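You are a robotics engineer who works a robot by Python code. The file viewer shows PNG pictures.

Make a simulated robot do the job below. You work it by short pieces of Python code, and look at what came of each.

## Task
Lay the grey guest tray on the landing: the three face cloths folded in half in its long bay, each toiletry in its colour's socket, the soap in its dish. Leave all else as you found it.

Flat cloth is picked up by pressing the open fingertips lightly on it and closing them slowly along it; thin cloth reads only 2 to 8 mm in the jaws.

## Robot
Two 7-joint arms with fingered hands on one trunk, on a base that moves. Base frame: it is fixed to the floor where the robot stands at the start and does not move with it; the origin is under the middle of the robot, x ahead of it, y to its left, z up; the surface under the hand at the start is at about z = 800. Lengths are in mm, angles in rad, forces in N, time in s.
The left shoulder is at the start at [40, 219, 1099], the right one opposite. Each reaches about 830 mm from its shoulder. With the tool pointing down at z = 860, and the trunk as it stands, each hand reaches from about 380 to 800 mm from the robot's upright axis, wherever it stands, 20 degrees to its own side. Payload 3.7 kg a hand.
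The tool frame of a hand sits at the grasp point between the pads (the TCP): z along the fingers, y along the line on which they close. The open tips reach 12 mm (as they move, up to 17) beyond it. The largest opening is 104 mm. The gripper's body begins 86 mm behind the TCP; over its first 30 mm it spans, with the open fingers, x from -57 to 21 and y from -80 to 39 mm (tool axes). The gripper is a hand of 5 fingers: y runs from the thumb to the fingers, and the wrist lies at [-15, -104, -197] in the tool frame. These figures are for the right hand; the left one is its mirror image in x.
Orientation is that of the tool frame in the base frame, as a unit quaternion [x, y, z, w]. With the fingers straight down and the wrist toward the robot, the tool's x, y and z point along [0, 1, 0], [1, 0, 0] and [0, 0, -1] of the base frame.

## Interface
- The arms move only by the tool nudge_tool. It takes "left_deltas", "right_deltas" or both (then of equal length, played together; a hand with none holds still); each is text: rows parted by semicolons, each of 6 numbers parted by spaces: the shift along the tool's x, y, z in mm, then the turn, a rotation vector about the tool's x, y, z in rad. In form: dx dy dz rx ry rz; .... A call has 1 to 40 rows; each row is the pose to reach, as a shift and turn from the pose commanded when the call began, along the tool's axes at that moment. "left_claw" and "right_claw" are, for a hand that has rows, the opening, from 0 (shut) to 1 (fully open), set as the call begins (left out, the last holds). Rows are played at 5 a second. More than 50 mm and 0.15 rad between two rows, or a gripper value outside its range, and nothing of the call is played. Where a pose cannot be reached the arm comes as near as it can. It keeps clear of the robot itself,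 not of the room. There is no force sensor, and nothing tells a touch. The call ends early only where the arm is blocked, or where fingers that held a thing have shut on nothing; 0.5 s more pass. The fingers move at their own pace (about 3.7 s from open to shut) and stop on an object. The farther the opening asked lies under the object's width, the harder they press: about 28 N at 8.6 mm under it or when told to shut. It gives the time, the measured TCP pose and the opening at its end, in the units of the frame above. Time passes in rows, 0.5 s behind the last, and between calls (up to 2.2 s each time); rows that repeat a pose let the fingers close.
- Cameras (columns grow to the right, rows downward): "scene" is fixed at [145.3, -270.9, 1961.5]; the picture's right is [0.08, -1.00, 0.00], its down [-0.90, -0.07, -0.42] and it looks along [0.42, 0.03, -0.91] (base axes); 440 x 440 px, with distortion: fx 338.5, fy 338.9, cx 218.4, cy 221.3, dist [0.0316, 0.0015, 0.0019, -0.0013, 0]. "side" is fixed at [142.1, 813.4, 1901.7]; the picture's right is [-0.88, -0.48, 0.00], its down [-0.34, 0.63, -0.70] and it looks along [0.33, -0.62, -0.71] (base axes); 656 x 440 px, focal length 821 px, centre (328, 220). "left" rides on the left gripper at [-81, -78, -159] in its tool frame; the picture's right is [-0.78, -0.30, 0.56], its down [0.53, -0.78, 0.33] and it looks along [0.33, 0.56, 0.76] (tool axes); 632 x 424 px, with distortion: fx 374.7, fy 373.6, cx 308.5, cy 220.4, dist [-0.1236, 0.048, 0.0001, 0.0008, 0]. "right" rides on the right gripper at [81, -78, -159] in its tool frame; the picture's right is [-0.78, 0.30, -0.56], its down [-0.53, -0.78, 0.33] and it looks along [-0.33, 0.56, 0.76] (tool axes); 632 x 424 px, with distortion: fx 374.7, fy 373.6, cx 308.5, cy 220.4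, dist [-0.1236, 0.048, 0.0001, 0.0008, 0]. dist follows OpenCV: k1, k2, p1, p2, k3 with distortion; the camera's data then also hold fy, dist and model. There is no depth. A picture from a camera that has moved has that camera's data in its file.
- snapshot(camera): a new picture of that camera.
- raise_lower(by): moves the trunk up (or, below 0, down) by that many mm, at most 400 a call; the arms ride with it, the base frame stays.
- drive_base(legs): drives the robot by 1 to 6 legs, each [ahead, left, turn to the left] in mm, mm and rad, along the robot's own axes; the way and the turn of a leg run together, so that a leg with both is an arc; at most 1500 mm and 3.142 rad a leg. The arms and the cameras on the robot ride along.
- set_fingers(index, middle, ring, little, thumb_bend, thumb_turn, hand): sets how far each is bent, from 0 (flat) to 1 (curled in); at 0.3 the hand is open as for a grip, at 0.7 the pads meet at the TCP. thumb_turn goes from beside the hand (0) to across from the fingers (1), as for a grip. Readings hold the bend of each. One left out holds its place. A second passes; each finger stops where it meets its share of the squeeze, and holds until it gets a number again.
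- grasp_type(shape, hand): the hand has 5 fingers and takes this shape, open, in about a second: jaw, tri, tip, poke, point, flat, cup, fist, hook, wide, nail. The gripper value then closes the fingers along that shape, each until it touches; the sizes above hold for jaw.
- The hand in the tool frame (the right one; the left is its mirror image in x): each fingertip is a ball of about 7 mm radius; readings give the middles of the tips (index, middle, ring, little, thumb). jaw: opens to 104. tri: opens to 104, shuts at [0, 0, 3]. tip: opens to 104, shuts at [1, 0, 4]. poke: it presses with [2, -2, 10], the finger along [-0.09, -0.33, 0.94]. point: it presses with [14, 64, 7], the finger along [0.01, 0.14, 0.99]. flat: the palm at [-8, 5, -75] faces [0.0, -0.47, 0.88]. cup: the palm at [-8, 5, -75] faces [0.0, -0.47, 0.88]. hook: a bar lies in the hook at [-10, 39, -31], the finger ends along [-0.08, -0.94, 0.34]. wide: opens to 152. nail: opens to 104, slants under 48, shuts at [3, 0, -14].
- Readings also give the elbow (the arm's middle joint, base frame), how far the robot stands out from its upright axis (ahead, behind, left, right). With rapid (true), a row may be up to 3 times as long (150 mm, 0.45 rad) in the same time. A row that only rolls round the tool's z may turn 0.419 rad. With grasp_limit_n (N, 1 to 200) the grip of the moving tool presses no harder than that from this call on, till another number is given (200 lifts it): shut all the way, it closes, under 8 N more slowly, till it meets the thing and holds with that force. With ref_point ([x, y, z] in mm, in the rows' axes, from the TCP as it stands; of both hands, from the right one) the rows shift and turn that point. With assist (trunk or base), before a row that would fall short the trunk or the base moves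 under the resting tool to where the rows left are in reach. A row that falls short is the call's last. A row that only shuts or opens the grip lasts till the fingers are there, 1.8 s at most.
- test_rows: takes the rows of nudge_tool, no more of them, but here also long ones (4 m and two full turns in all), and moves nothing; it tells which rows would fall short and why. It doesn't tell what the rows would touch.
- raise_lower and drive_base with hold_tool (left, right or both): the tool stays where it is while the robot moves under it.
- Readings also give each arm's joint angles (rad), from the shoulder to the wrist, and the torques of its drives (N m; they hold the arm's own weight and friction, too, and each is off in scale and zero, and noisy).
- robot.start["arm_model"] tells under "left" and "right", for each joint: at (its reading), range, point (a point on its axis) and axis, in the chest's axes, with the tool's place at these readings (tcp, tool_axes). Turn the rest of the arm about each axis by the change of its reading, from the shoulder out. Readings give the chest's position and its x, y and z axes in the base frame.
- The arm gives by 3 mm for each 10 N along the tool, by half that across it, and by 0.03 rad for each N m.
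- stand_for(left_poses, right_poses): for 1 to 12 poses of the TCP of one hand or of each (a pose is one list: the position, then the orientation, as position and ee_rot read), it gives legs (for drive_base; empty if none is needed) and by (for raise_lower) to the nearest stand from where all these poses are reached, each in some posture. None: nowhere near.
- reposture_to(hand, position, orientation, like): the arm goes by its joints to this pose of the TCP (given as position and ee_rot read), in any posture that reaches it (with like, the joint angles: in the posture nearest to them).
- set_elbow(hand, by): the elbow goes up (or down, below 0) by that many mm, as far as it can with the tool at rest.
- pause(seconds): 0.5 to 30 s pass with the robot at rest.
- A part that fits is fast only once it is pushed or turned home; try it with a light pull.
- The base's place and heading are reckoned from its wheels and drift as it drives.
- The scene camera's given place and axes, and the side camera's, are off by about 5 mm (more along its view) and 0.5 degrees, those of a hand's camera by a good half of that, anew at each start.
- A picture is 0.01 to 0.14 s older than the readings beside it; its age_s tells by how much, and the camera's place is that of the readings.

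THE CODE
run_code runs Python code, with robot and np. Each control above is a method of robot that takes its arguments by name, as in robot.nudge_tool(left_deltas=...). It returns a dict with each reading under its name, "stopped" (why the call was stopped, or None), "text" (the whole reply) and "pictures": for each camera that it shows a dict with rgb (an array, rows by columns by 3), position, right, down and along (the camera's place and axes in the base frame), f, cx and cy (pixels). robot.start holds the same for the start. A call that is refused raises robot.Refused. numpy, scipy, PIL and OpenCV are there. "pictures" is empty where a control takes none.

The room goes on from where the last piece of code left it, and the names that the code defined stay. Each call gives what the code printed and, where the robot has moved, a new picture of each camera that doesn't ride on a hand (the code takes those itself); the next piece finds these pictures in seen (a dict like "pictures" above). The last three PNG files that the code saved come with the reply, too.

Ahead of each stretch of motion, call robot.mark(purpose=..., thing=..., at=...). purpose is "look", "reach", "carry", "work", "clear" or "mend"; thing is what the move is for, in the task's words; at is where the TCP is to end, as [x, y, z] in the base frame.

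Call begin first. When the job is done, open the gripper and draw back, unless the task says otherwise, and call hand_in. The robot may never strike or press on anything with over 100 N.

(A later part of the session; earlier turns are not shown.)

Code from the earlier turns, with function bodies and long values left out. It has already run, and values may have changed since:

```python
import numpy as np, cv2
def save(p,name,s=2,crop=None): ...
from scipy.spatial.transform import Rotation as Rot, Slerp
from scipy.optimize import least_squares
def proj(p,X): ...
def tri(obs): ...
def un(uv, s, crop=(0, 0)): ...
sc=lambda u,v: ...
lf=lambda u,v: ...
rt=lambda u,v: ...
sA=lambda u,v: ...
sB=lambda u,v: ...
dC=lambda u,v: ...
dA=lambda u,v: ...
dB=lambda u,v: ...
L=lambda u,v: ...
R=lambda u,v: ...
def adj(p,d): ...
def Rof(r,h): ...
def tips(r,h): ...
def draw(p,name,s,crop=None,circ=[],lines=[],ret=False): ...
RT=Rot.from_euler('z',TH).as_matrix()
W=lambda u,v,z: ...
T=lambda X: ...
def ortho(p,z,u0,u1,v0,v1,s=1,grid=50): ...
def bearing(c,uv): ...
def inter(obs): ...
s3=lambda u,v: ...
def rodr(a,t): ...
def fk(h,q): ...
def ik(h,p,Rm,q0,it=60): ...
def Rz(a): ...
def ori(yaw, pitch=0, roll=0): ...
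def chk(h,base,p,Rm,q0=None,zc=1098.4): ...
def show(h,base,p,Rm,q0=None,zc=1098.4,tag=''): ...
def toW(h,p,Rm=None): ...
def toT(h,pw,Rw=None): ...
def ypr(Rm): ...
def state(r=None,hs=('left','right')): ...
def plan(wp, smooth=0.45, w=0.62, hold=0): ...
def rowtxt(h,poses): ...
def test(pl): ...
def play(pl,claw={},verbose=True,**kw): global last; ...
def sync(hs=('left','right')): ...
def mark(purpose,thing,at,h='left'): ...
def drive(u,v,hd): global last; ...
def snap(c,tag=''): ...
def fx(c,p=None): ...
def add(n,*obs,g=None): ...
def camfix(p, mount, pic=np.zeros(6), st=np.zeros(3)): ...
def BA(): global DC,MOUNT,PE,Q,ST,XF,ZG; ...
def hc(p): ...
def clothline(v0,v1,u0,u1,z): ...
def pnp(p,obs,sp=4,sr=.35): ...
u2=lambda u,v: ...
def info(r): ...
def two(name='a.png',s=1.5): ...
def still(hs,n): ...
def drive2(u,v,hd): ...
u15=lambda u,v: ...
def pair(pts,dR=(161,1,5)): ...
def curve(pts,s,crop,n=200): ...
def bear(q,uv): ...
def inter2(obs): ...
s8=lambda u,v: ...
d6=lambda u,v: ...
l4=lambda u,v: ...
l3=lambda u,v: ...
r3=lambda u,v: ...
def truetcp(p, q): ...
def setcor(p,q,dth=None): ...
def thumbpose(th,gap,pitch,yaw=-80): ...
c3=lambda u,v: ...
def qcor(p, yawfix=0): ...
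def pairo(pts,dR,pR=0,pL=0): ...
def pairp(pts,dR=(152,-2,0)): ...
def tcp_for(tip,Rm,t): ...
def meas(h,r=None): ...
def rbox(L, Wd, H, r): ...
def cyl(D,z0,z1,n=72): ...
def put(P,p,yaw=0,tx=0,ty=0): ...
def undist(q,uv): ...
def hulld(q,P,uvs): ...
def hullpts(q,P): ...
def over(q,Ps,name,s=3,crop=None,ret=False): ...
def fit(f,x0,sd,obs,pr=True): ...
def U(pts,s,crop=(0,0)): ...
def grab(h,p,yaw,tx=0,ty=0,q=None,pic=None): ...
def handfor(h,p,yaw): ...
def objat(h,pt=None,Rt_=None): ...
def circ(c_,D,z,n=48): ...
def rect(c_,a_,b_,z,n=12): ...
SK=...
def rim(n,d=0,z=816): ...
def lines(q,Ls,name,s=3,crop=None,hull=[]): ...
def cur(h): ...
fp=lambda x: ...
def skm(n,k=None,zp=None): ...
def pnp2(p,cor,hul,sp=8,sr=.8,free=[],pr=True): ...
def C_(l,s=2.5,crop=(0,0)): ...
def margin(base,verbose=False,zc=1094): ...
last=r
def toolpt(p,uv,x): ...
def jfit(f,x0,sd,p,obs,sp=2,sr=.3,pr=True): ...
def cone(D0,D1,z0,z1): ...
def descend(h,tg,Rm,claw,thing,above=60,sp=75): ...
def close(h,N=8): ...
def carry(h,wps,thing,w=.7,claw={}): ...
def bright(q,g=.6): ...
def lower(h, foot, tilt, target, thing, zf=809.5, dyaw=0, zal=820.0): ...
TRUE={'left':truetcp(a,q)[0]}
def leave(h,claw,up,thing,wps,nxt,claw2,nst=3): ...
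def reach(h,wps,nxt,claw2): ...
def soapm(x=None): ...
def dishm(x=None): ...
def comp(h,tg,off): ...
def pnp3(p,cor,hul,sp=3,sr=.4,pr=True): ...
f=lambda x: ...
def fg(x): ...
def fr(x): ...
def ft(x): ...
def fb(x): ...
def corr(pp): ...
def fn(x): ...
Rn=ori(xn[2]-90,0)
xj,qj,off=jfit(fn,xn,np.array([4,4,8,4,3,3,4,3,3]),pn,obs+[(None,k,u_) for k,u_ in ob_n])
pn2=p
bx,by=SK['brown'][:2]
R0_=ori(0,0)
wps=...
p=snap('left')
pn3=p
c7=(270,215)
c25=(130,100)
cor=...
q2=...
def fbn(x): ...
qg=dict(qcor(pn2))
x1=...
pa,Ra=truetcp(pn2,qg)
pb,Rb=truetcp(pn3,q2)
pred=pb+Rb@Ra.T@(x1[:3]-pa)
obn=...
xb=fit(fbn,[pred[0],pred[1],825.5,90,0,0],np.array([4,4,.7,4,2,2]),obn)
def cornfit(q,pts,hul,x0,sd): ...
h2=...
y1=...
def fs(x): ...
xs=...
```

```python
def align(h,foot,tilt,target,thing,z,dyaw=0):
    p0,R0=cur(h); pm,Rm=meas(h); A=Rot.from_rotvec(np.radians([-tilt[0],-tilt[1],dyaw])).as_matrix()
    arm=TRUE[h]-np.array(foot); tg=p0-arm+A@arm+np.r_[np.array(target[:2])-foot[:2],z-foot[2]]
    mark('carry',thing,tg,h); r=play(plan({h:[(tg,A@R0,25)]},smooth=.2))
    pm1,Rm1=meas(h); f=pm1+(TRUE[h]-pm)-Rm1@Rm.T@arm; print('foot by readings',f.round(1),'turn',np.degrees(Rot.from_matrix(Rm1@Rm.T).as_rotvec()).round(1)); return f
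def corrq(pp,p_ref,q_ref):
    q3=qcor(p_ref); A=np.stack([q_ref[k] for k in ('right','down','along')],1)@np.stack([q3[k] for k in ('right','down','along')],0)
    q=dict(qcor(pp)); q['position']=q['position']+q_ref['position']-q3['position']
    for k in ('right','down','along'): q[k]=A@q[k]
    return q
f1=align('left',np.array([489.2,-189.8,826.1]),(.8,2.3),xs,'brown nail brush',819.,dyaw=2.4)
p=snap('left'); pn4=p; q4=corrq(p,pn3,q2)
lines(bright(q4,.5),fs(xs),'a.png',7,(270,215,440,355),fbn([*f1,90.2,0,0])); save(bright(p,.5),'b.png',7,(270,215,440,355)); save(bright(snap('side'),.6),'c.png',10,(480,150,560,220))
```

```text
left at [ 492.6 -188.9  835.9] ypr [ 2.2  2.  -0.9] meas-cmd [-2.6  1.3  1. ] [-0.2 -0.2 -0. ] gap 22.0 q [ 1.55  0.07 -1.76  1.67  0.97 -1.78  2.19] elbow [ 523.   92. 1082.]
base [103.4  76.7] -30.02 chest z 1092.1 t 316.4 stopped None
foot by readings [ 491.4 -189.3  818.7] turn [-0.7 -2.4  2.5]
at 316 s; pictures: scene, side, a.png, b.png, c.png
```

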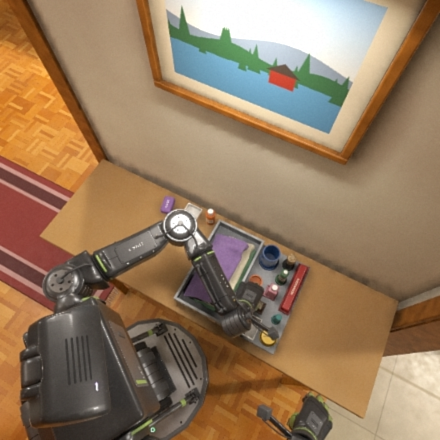

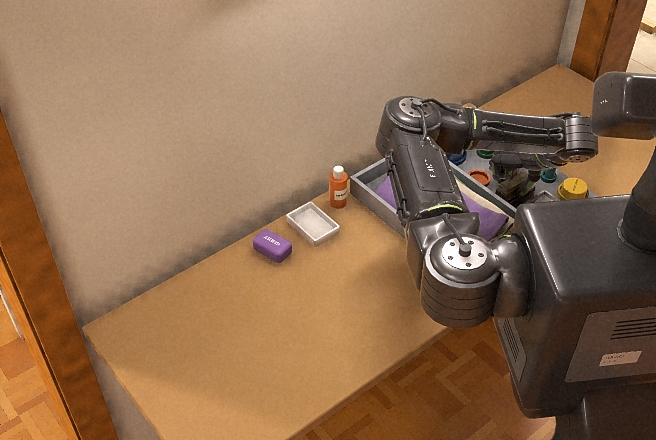

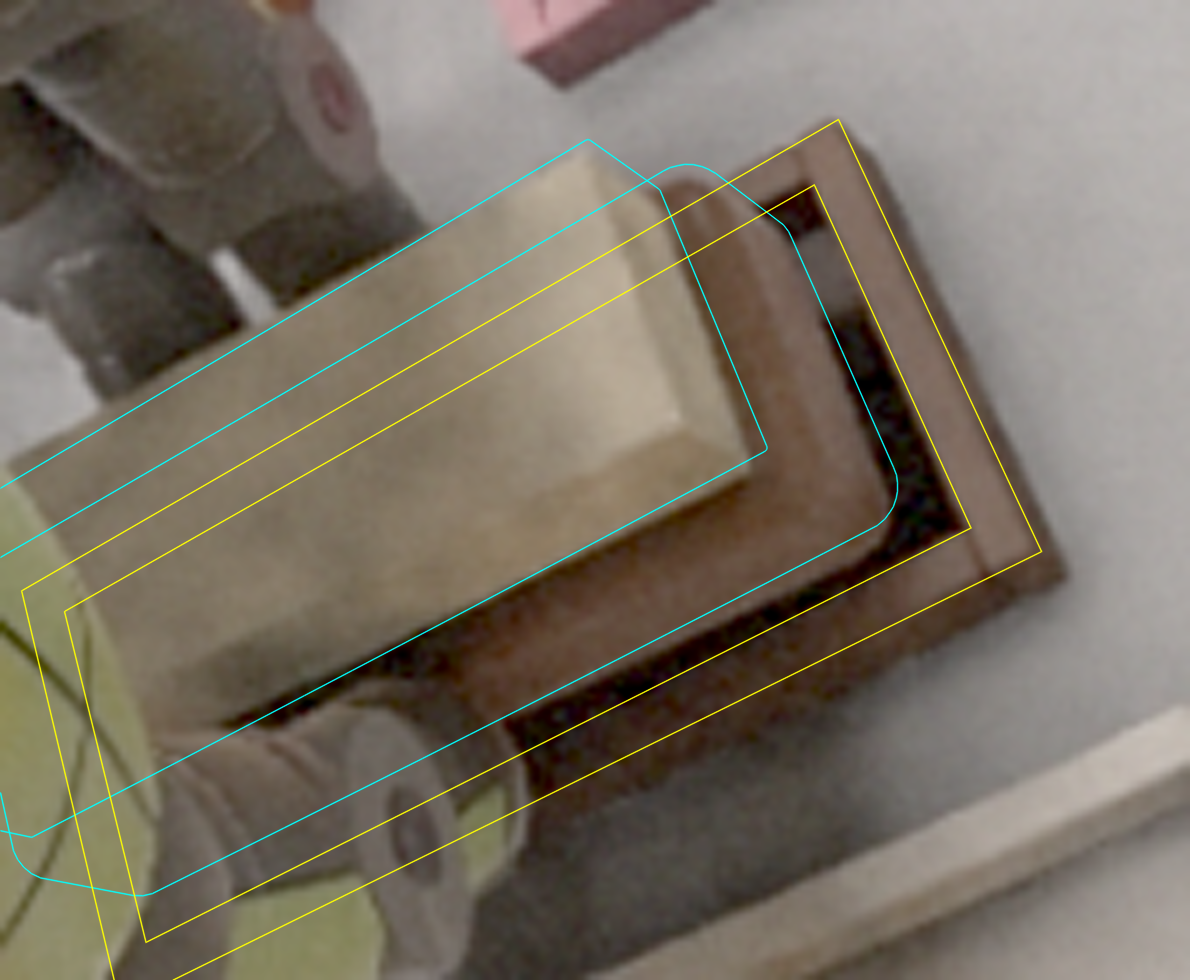

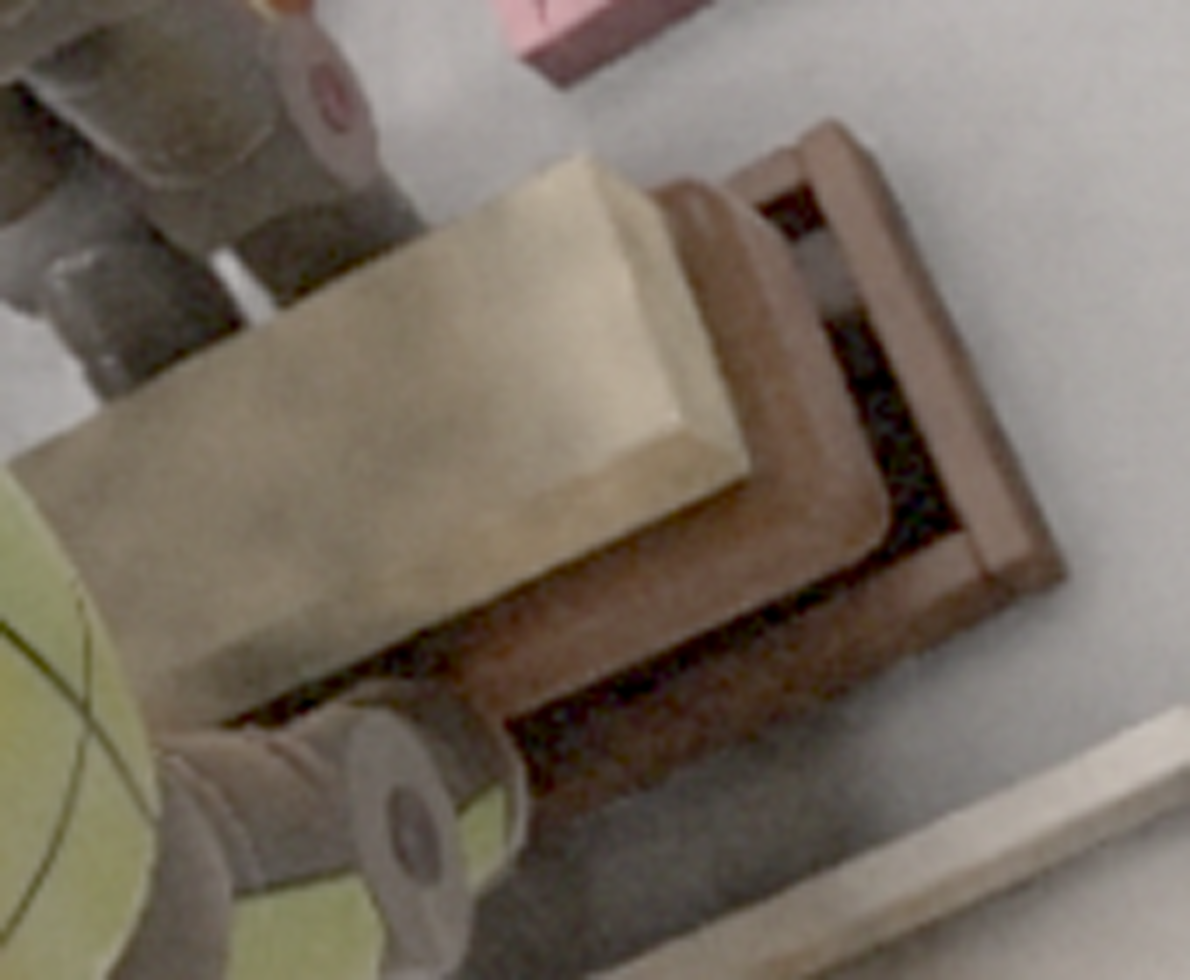

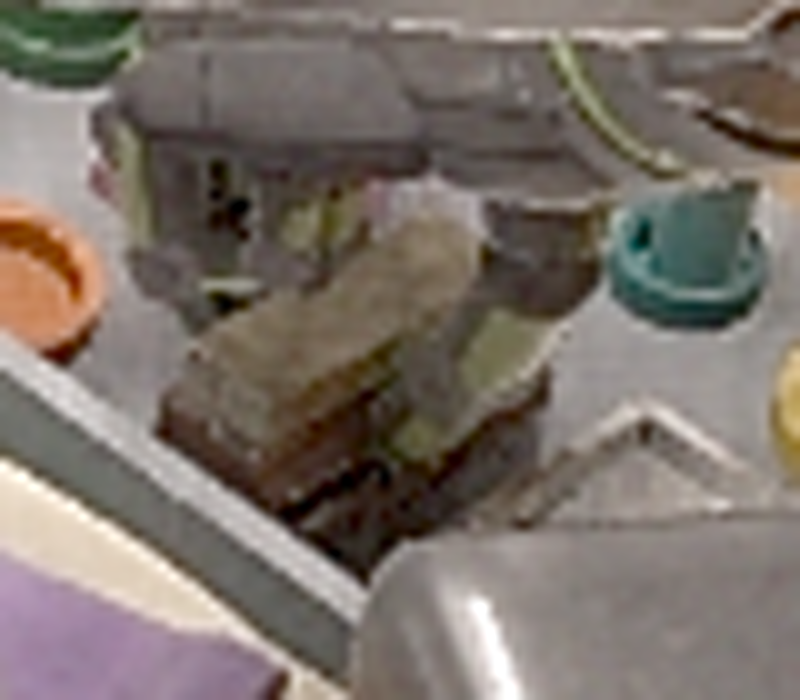

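```python
print(last['left_fingertips'])
xs4=fit(fs,xs,np.array([2,2,.5,.2,.2]),[(q4,0,U([(808,182),(885,360),(962,527),(850,585),(700,660),(560,732)],7,c7)),(q4,1,U([(740,172),(833,119),(935,335),(1038,555)],7,c7))])
obn4=[(q4,0,U([(685,180),(745,205),(800,280),(855,410),(889,515),(872,548),(690,632),(520,716)],7,c7)),(q4,1,U([(580,150),(300,302),(15,462),(230,718),(500,595),(750,470),(705,330),(652,195)],7,c7))]
y4=cornfit(q4,U([(580,150),(680,422),(750,470)],7,c7),obn4,[*f1,90,0,0,*y1[6:]],np.array([4,4,.5,3,2,2,.01,.01,.01,.01]))
ims=[snap('side') for i in range(4)]; qs=dict(fx('side')); qs['rgb']=np.mean([i['rgb'].astype(float) for i in ims],0).astype(np.uint8)
def fbn2(x): return [put(rbox(74,27.1,18.5,3.5),x[:3],x[3],x[4],x[5]),put(rbox(66.6,21.9,12.2,.3)+[0,0,18.5],x[:3],x[3],x[4],x[5])]
lines(bright(qs,.45),fs(xs4),'c.png',18,(488,162,544,212),fbn2(y4)); save(bright(qs,.45),'b.png',18,(488,162,544,212))
lines(bright(q4,.5),fs(xs4),'a.png',7,(270,215,440,355),fbn2(y4))
```

```text
[[-10.1, 15.8, 4.2], [9.2, 18.8, 4.8], [24.7, -4.4, -65.9], [37.0, -5.1, -70.8], [2.2, -22.7, 3.5]]
fit [ 492.3 -188.8    0.1   39.    86. ] sd [0.2 0.2 0.4 0.2 0.2] res [ 0.3 -0.3 -0.  -0.1 -0.2  0.   0.1  0.1  0.3  0.7]
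[ 491.1 -188.5  818.7   88.1    0.     0.9   66.6   21.9   18.5   30.7] res [ 0.1 -0.5 -0.4  0.1  0.9 -0.1  0.1  0.8 -0.5  0.  -0.1  0.2 -0.1  0.6 -0.1  0.1 -0.3 -0.6  0.3 -0.1  0.1  0.6]
at 316 s; pictures: c.png, b.png, a.png
```

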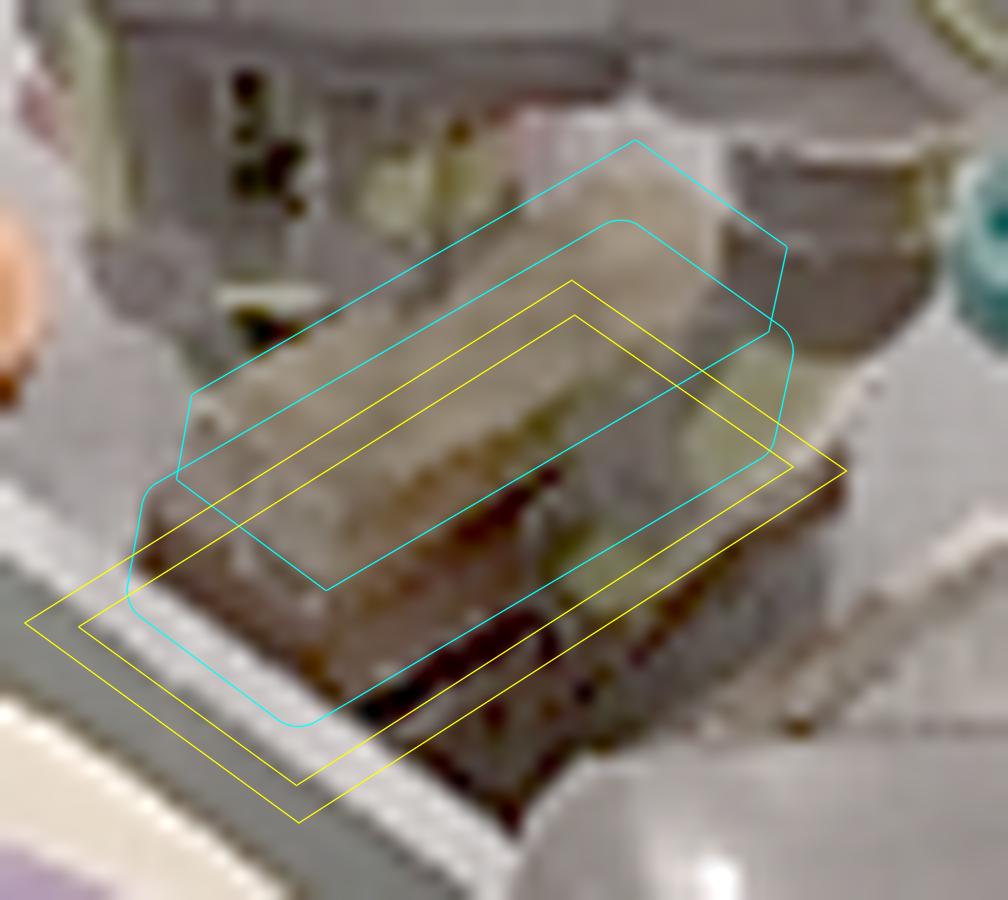

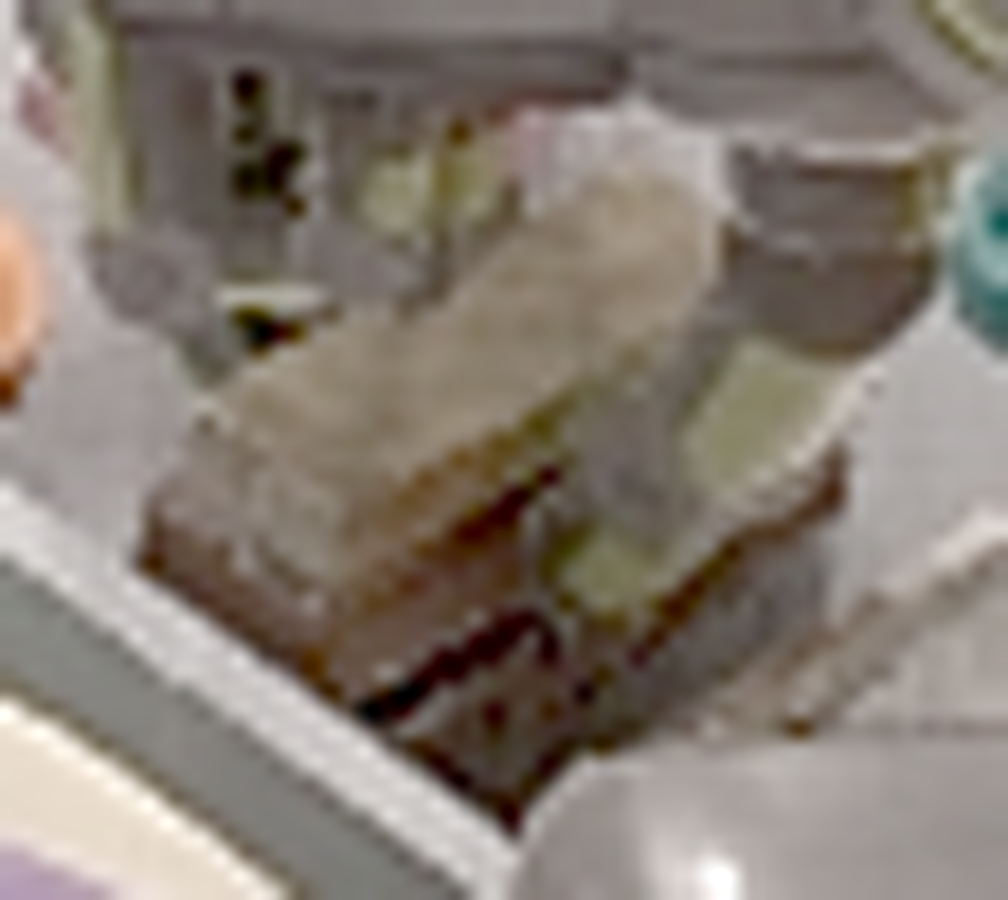

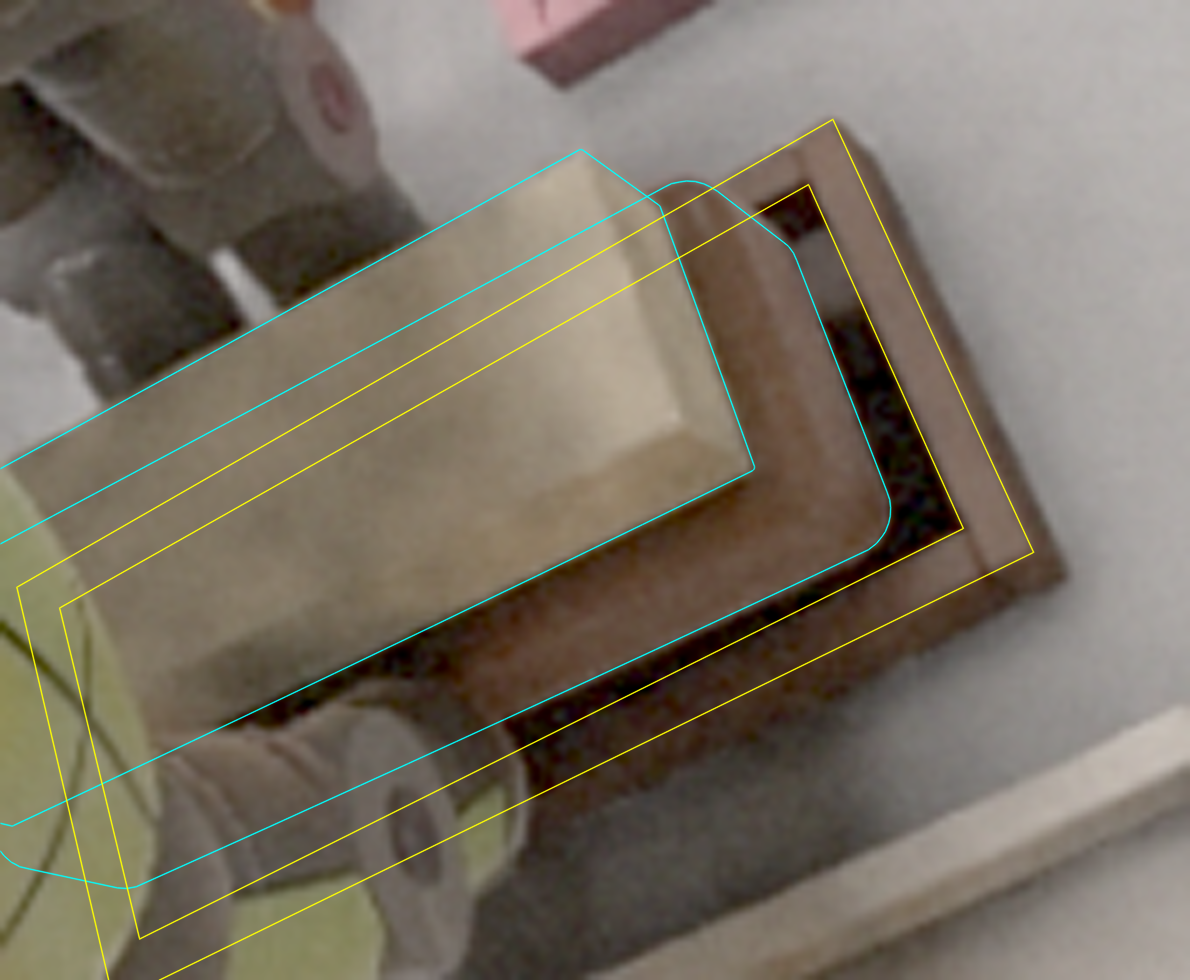

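```python
TRUE['left']=truetcp(pn4,q4)[0]
p0,R0=cur('left'); A=Rz(np.radians(2.4)); arm=TRUE['left']-y4[:3]; b_=p0-arm+A@arm+np.r_[xs4[:2]-y4[:2]+[.2,0],0]
mark('carry','brown nail brush',b_+[0,0,-9.5],'left')
r=play(plan({'left':[(b_+[0,0,-.5],A@R0,25),(b_+[0,0,-9.5],A@R0,22)]},smooth=.15)); print(r['left_fingertips'])
p=snap('left'); pn5=p; q5=corrq(p,pn4,q4); lines(bright(q5,.5),fs(xs4),'a.png',7,(270,215,440,355),fbn2([*xs4[:2],809,90.1,0,0])); save(bright(snap('side'),.5),'c.png',18,(488,162,544,212))
```

```text
left at [ 494.5 -189.2  829.9] ypr [ 4.7  2.  -0.8] meas-cmd [-2.   1.2  4.5] [-0.1 -0.3  0.1] gap 20.5 q [ 1.53  0.06 -1.76  1.64  0.97 -1.79  2.22] elbow [ 520.   88. 1076.]
base [103.4  76.7] -30.02 chest z 1092.2 t 317.4 stopped None
[[-10.1, 15.8, 4.2], [8.6, 17.1, 4.7], [24.7, -4.4, -65.9], [37.0, -5.1, -70.8], [2.2, -22.7, 3.5]]
at 318 s; pictures: scene, side, a.png, c.png
```

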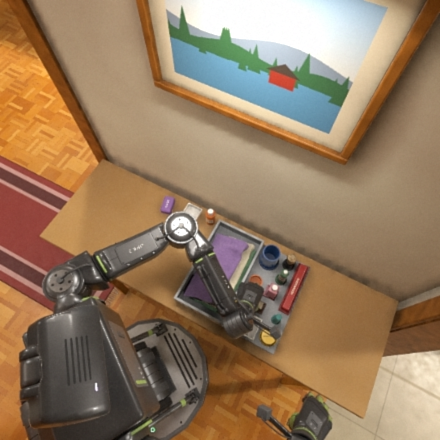

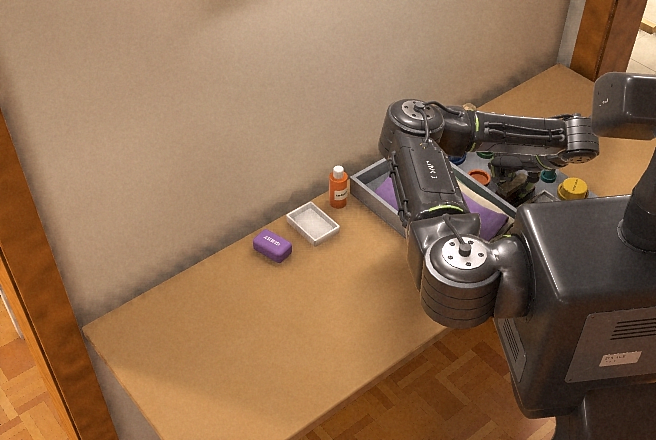

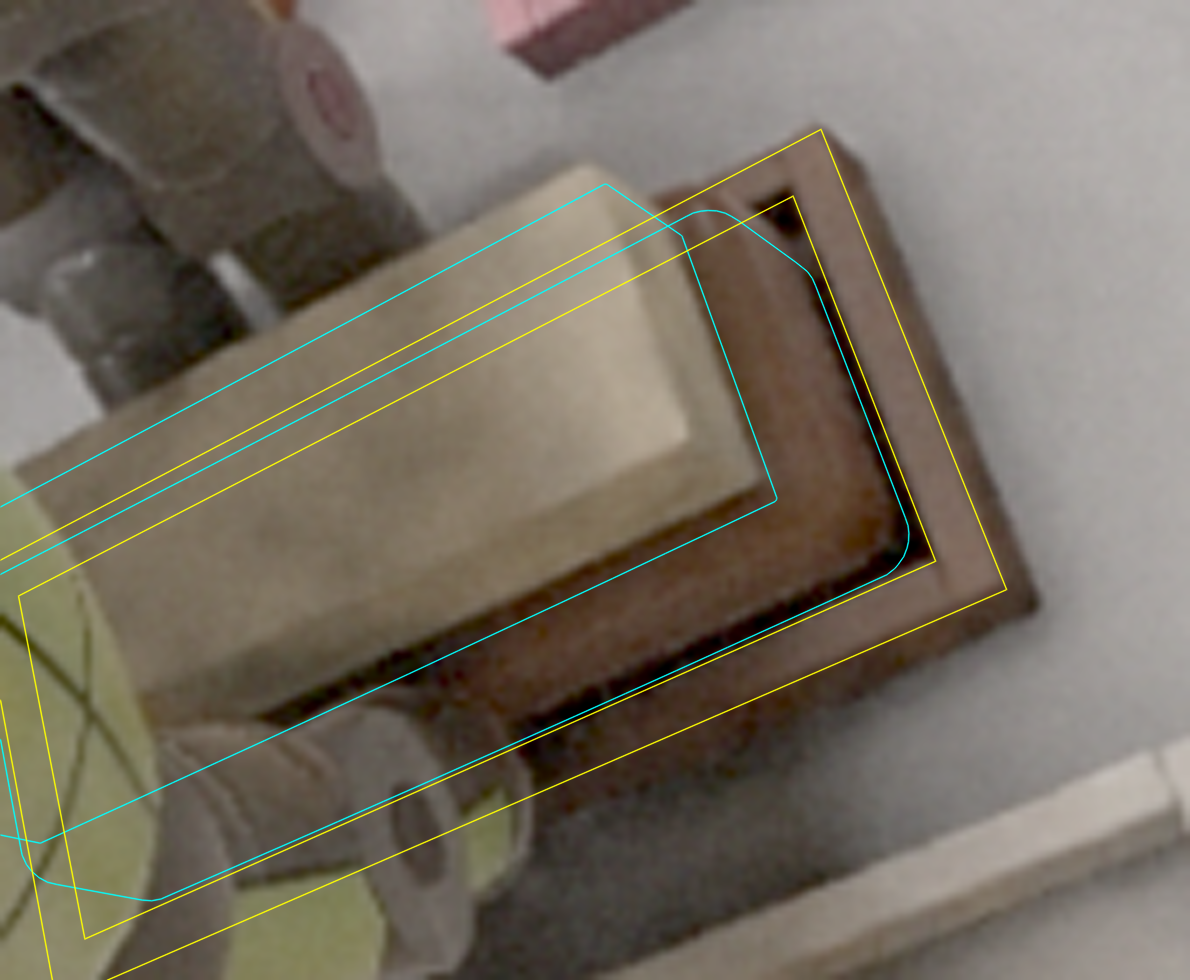

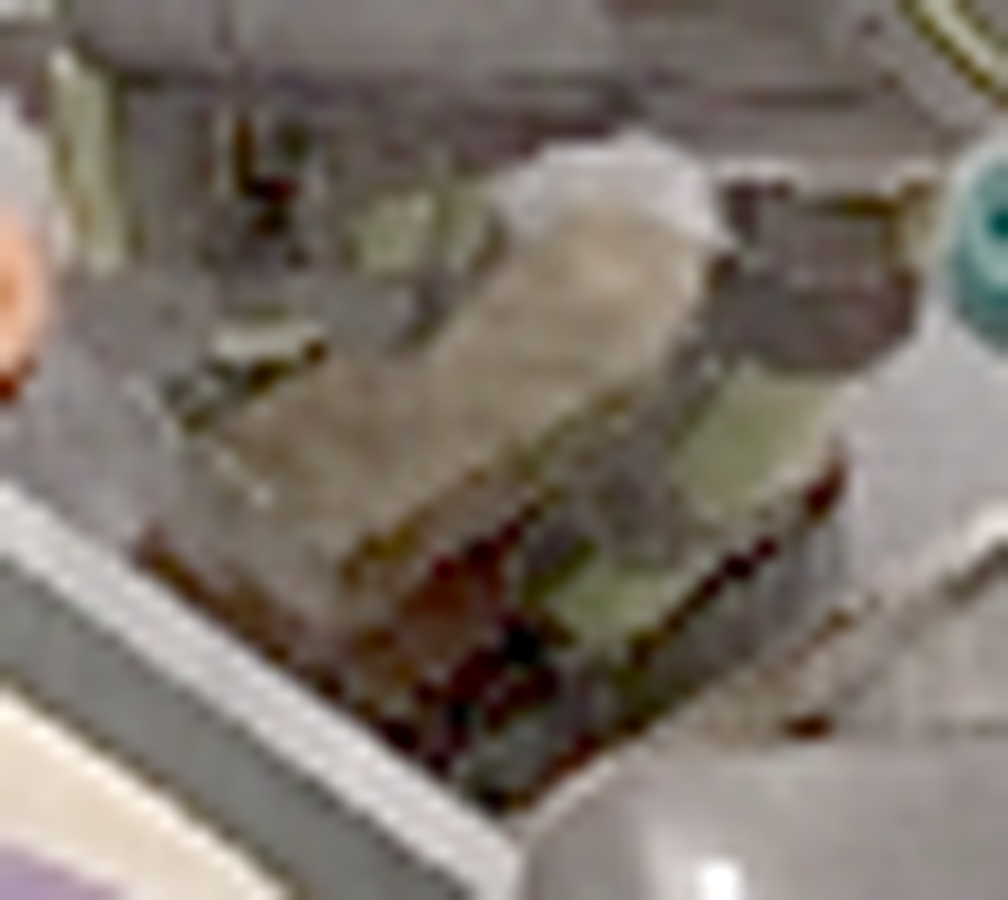

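```python
save(bright(pn5,.45),'b.png',7,(270,215,440,355))
xs5=fit(fs,xs4,np.array([2,2,.5,.2,.2]),[(q5,0,U([(793,190),(862,375),(930,560),(820,608),(700,660),(560,728)],7,c7)),(q5,1,U([(740,167),(818,124),(915,355),(1005,592)],7,c7))])
obn5=[(q5,0,U([(690,188),(750,215),(800,275),(855,410),(893,520),(872,555),(690,640),(520,722)],7,c7)),(q5,1,U([(585,163),(300,312),(15,465),(260,715),(500,605),(760,485),(712,340),(655,205)],7,c7))]
for z in (815,812.7,810):
    y5=cornfit(q5,U([(585,163),(688,437),(760,485)],7,c7),obn5,[*xs5[:2],z,90,0,0,*y1[6:]],np.array([4,4,.1,3,3,3,.01,.01,.01,.01]))
print(last['left_joint_torques'] if 'left_joint_torques' in last else [k for k in last])
save(bright(pn5,.6),'l.png',2)
```

```text
fit [ 492.6 -188.9    0.    39.1   86. ] sd [0.3 0.2 0.4 0.2 0.2] res [ 0.1 -0.3  0.1 -0.2 -0.5  0.2  0.1  0.3  0.2  0.8]
[ 491.8 -189.6  815.    90.3    0.8   -0.9   66.6   21.9   18.5   30.7] res [-0.1 -1.  -0.1  0.7  0.4 -0.2 -0.3  0.5 -0.1  0.1 -0.  -0.3 -0.2  0.5 -0.5 -0.1 -0.2 -0.5 -0.3  0.2  0.5  0.3]
[ 492.7 -189.1  812.7   90.1    0.5   -0.4   66.6   21.9   18.5   30.7] res [ 0.4 -0.7 -0.2  0.4  0.4 -0.3  0.1  0.6 -0.3  0.  -0.  -0.3 -0.1  0.7 -0.2  0.3  0.1 -0.2 -0.   0.4  0.3  0.3]
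[ 493.7 -188.5  810.    89.8   -0.     0.2   66.6   21.9   18.5   30.7] res [ 0.7 -0.3 -0.5  0.2  0.3 -0.6  0.5  0.7 -0.6 -0.1  0.  -0.1  0.1  0.9  0.3  0.8  0.6  0.1  0.3  0.6  0.2  0.4]
['stopped', 'text', 'clock', 'left_position', 'left_ee_rot', 'left_finger_gap', 'left_shape', 'left_bend', 'left_fingertips', 'left_joint angles', 'left_joint torques', 'left_elbow', 'right_position', 'right_ee_rot', 'right_finger_gap', 'right_shape', 'right_bend', 'right_fingertips', 'right_joint angles', 'right_joint torques', 'right_elbow', "left joints allow a turn about the tool's z of", 'trunk travel left (down, up)', 'robot x, y, heading', 'stands out', 'chest position', 'chest axes', 'pictures']
at 318 s; pictures: b.png, l.png
```

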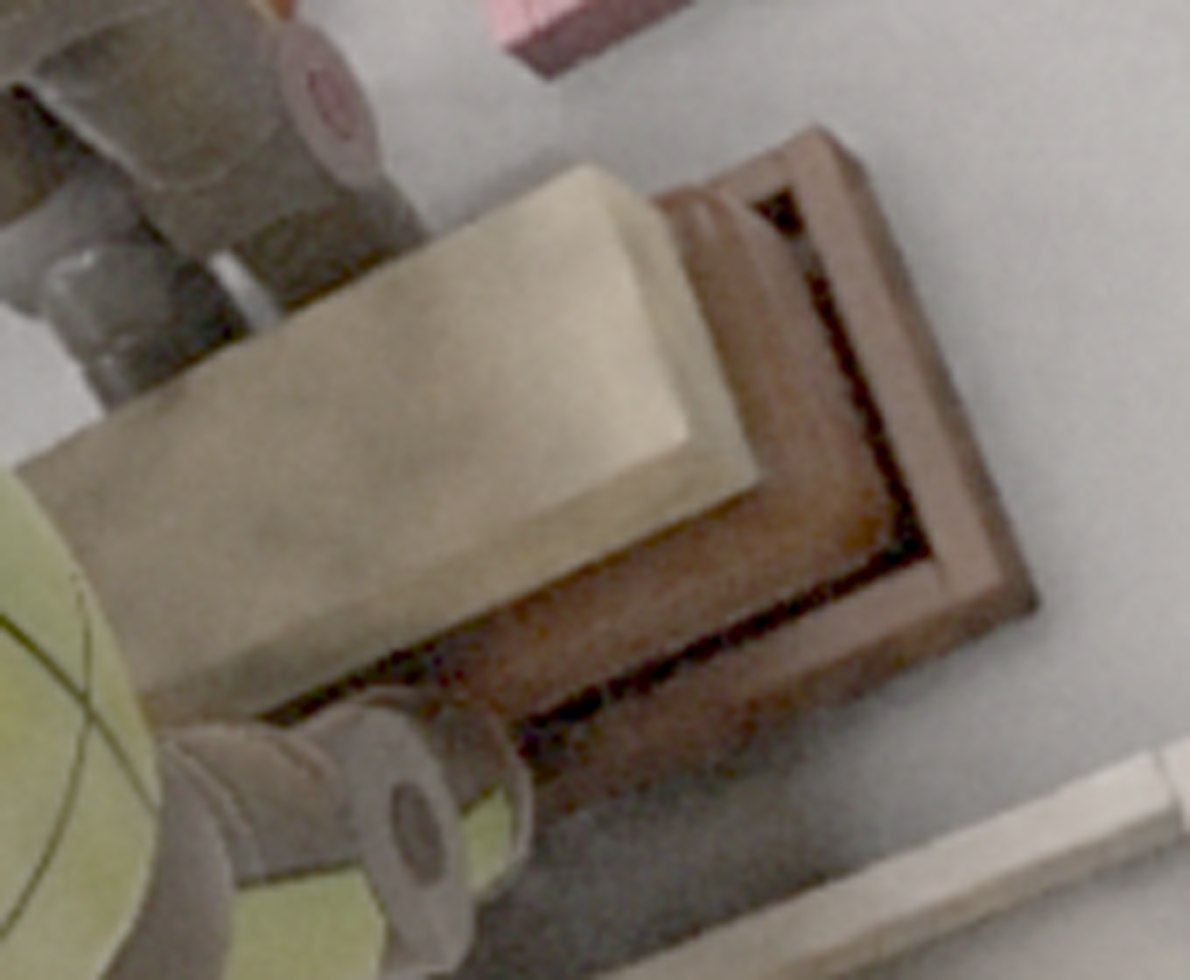

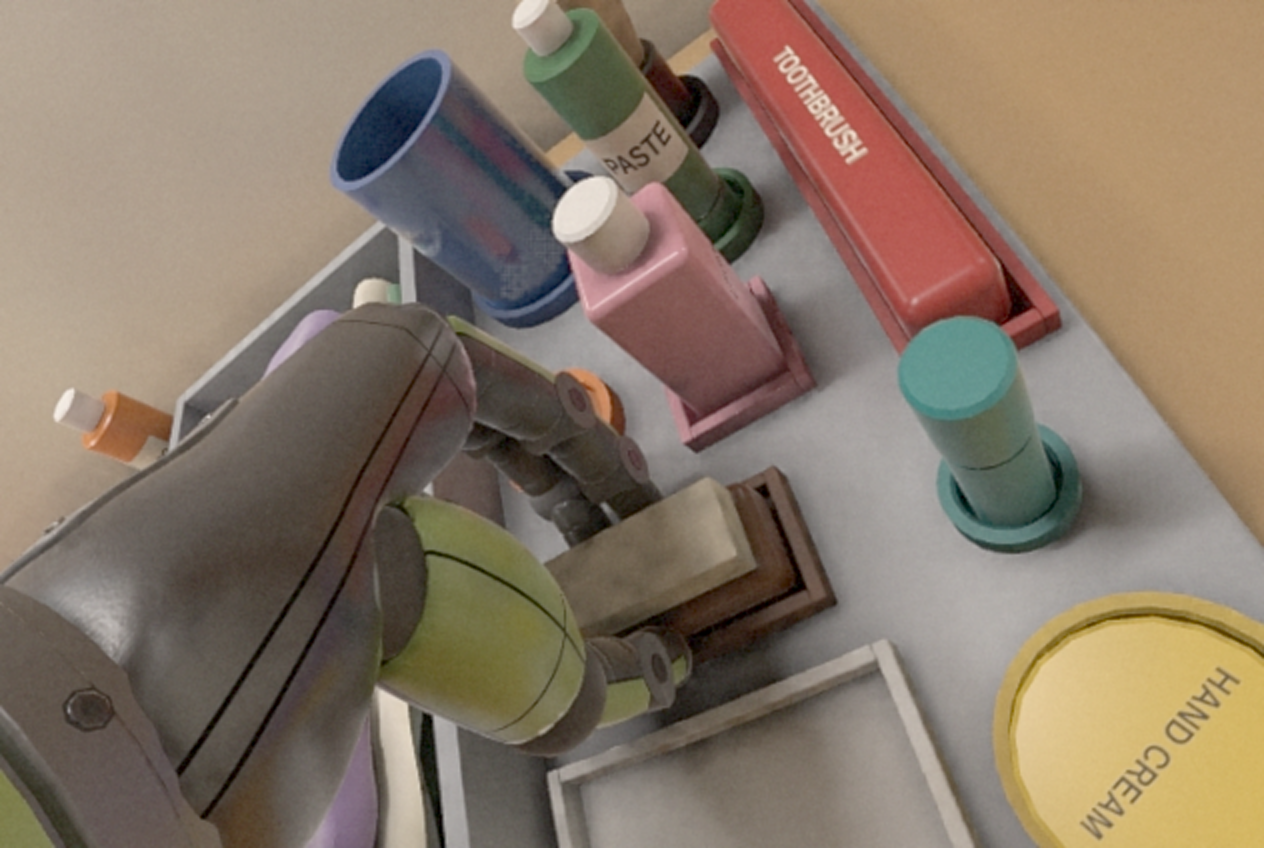

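```python
p0,R0=cur('left')
pa_=plan({'left':[(p0+[0,0,3.0],None,40)]},smooth=.05,hold=2)
pb_=plan({'left':[(p0+[0,0,70],None,110)]},smooth=.2)
# second part starts from the eased pose
rows=pa_['left']+[x for x in pb_['left']]
mark('clear','brown nail brush',p0+[0,0,70],'left'); r=play({'left':rows},{'left':.40})
p=snap('left'); pn6=p; q6=corrq(p,pn5,q5)
lines(bright(q6,.55),fs(xs5),'a.png',5,(290,230,490,400),fbn2([*xs5[:2],808,90.1,0,0]))
```

```text
left at [ 495.1 -188.8  896.9] ypr [ 4.6  2.  -0.8] meas-cmd [-1.4  1.6  1.5] [-0.3 -0.3  0.1] gap 42.2 q [ 1.7   0.07 -1.72  1.67  1.13 -1.82  2.19] elbow [ 520.   91. 1130.]
base [103.4  76.7] -30.02 chest z 1093.0 t 319.5 stopped None
at 320 s; pictures: scene, side, a.png
```

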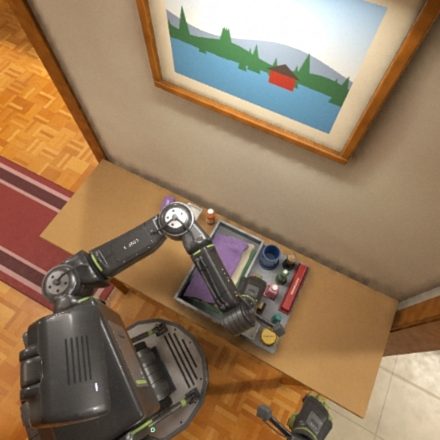

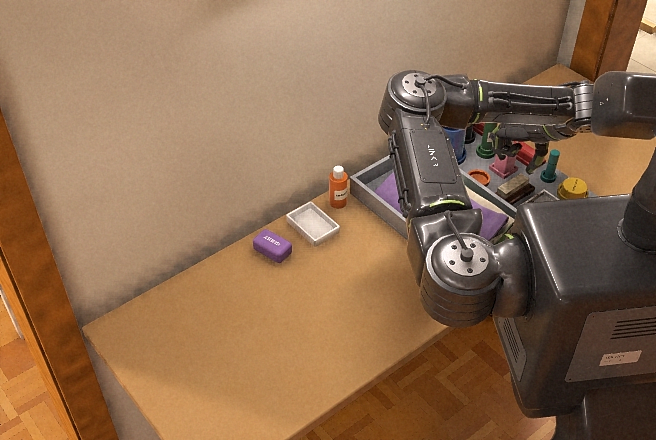

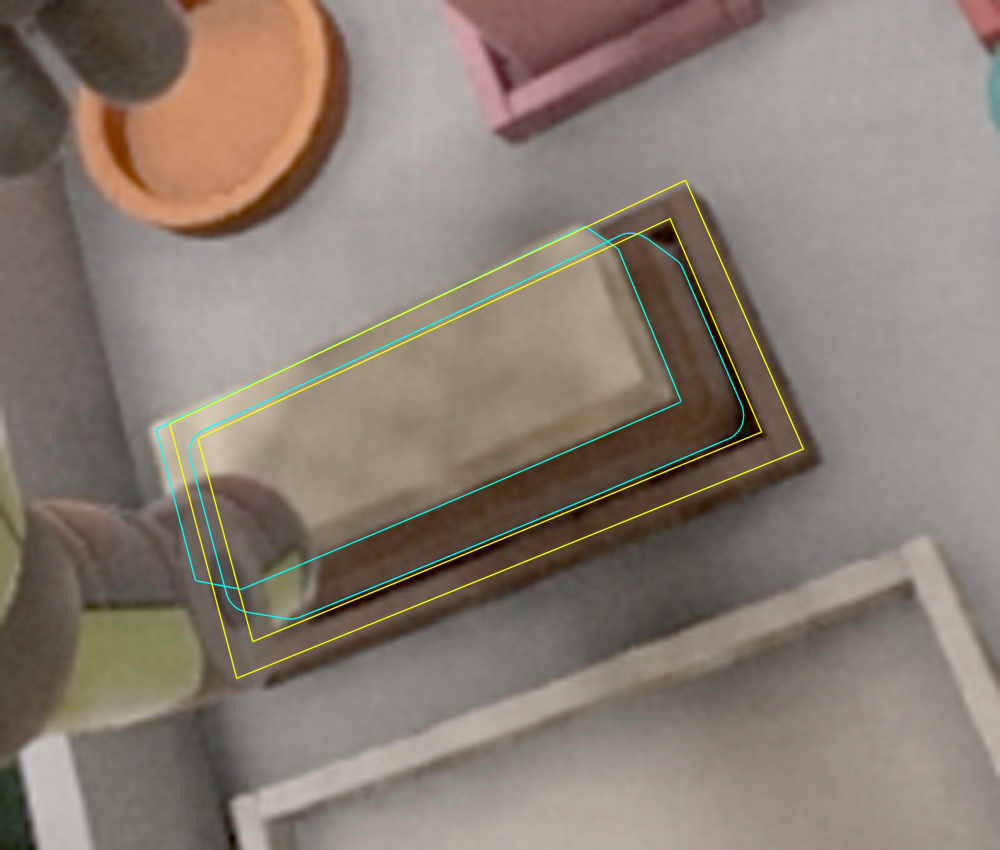

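```python
Ro=ori(-5,10)
wps=[((530,-130,918),ori(2,4),180),((640,20,925),ori(-4,9),220),((692,77.5,917),Ro,130)]
r=reach('left',wps,'orange shampoo bottle',.48)
p=snap('left'); po=p; q=qcor(p); cr=(260,200,540,400)
def fo(x): return [put(cyl(x[2],0,x[3]),(x[0],x[1],799)),put(cyl(x[4],x[3],x[5]),(x[0],x[1],799))]
over(bright(q,.7),fo([694.1,78.6,33,71,18,85.5]),'a.png',4,cr); save(bright(q,.7),'l.png',2)
```

```text
left at [690.5  78.6 916.8] ypr [-4.8  9.7 -0.3] meas-cmd [-1.5  1.1 -0.2] [ 0.2 -0.3 -0.3] gap 48.8 q [ 1.88  1.1  -1.95  2.12  0.81 -1.37  1.61] elbow [ 517.  409. 1135.]
base [103.4  76.7] -30.02 chest z 1093.2 t 322.9 stopped None
at 323 s; pictures: scene, side, a.png, l.png
```

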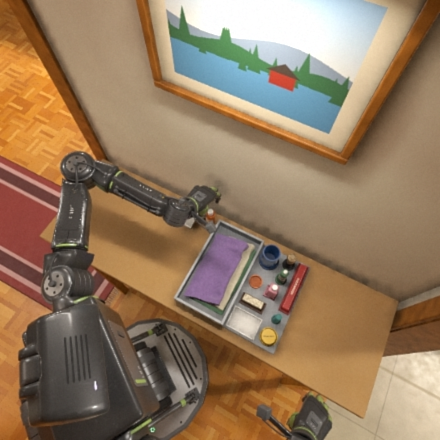

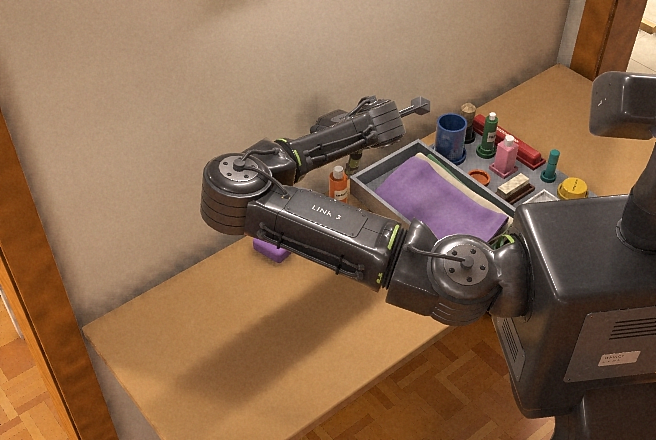

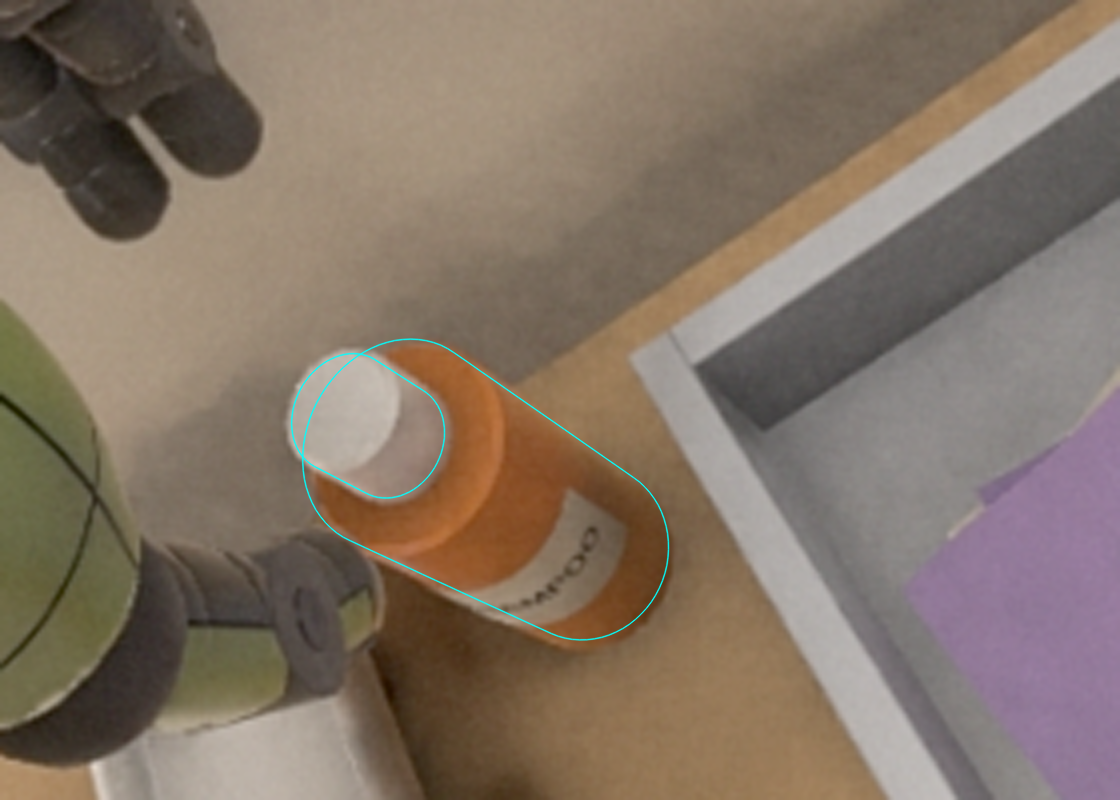

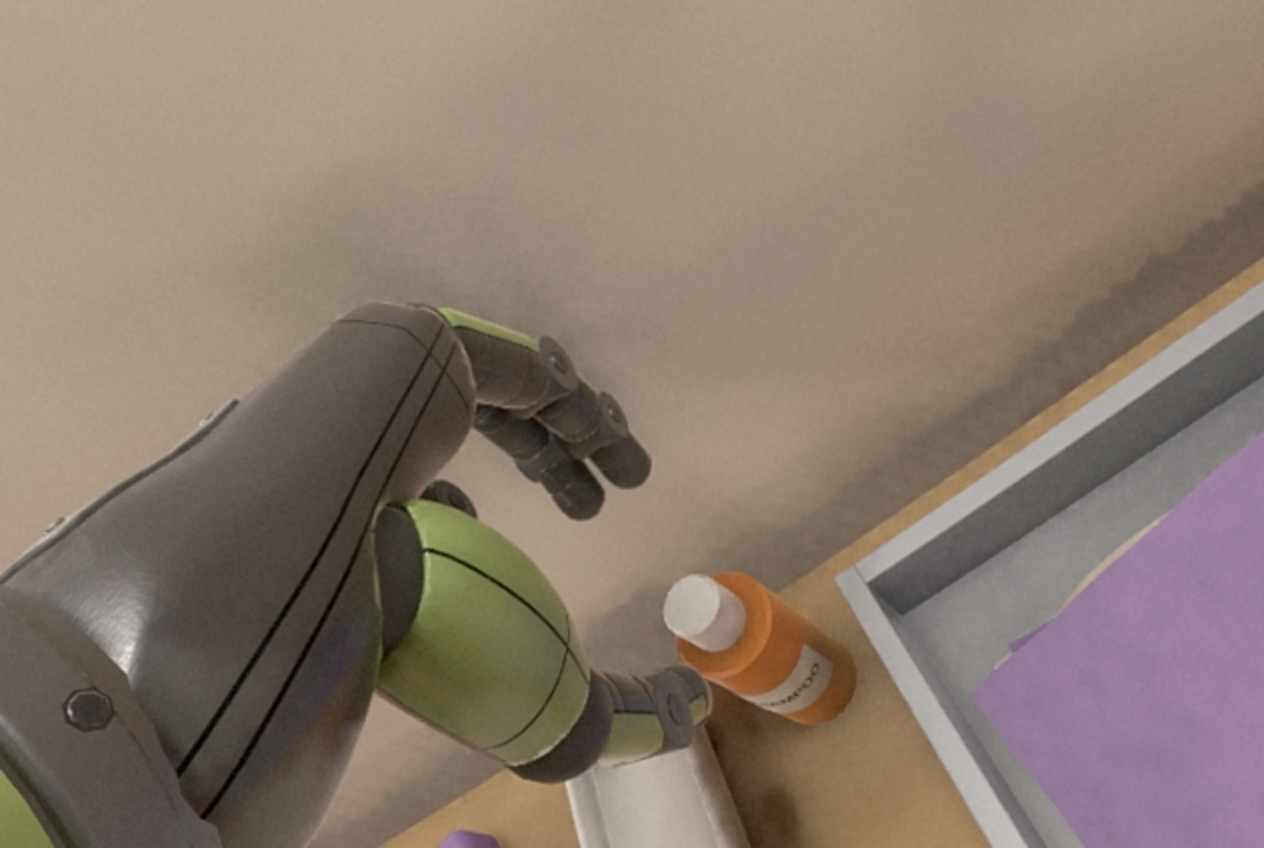

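```python
obs=[(q,0,U([(420,342),(465,362),(540,412),(630,475),(668,520),(668,580),(635,630),(580,648),(530,635),(450,597),(370,558),(320,515)],4,cr[:2])),(q,1,U([(288,425),(305,375),(350,350),(385,358),(435,392),(451,435),(430,483),(385,502),(340,487),(300,460)],4,cr[:2]))]
xo=fit(fo,[694.1,78.6,33,71,18,85.5],np.array([3,3,2,3,2,2]),obs)
tg=comp('left',(xo[0]-.7,xo[1],860),np.zeros(3)); print(tg)
r=descend('left',tg,Ro,.48,'orange shampoo bottle',above=40,sp=70)
r=close('left',8)
p=snap('left'); po2=p; save(bright(p,.7),'b.png',5,(260,200,480,380))
```

```text
fit [693.1  78.4  33.8  71.2  19.2  86.5] sd [0.4 0.3 0.5 1.  0.5 0.8] res [-0.5 -0.7 -0.2 -0.3 -0.1 -0.3  0.3  0.6  1.5  1.   0.5 -0.9 -0.2  0.3  0.4  1.1  0.8  0.1 -0.6 -1.  -0.1 -0.6]
[693.97  77.31 860.17]
left at [692.9  77.8 859.8] ypr [-4.9  9.7 -0.2] meas-cmd [-1.1  0.5 -0.3] [ 0.1 -0.3 -0.2] gap 48.8 q [ 1.74  1.08 -1.99  2.09  0.66 -1.3   1.7 ] elbow [ 524.  401. 1113.]
base [103.4  76.7] -30.02 chest z 1093.2 t 324.5 stopped None
left at [692.8  77.9 859.9] ypr [-4.9  9.7 -0.2] meas-cmd [-1.2  0.6 -0.2] [ 0.1 -0.3 -0.2] gap 27.7 q [ 1.74  1.08 -1.99  2.09  0.66 -1.3   1.7 ] elbow [ 524.  401. 1113.]
base [103.4  76.7] -30.02 chest z 1093.2 t 326.2 stopped None
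[[-8.7, 21.1, 4.4], [9.4, 20.5, 4.0], [24.6, -6.1, -58.9], [35.5, -8.5, -65.8], [0.8, -21.1, 2.7]]
at 326 s; pictures: scene, side, b.png
```

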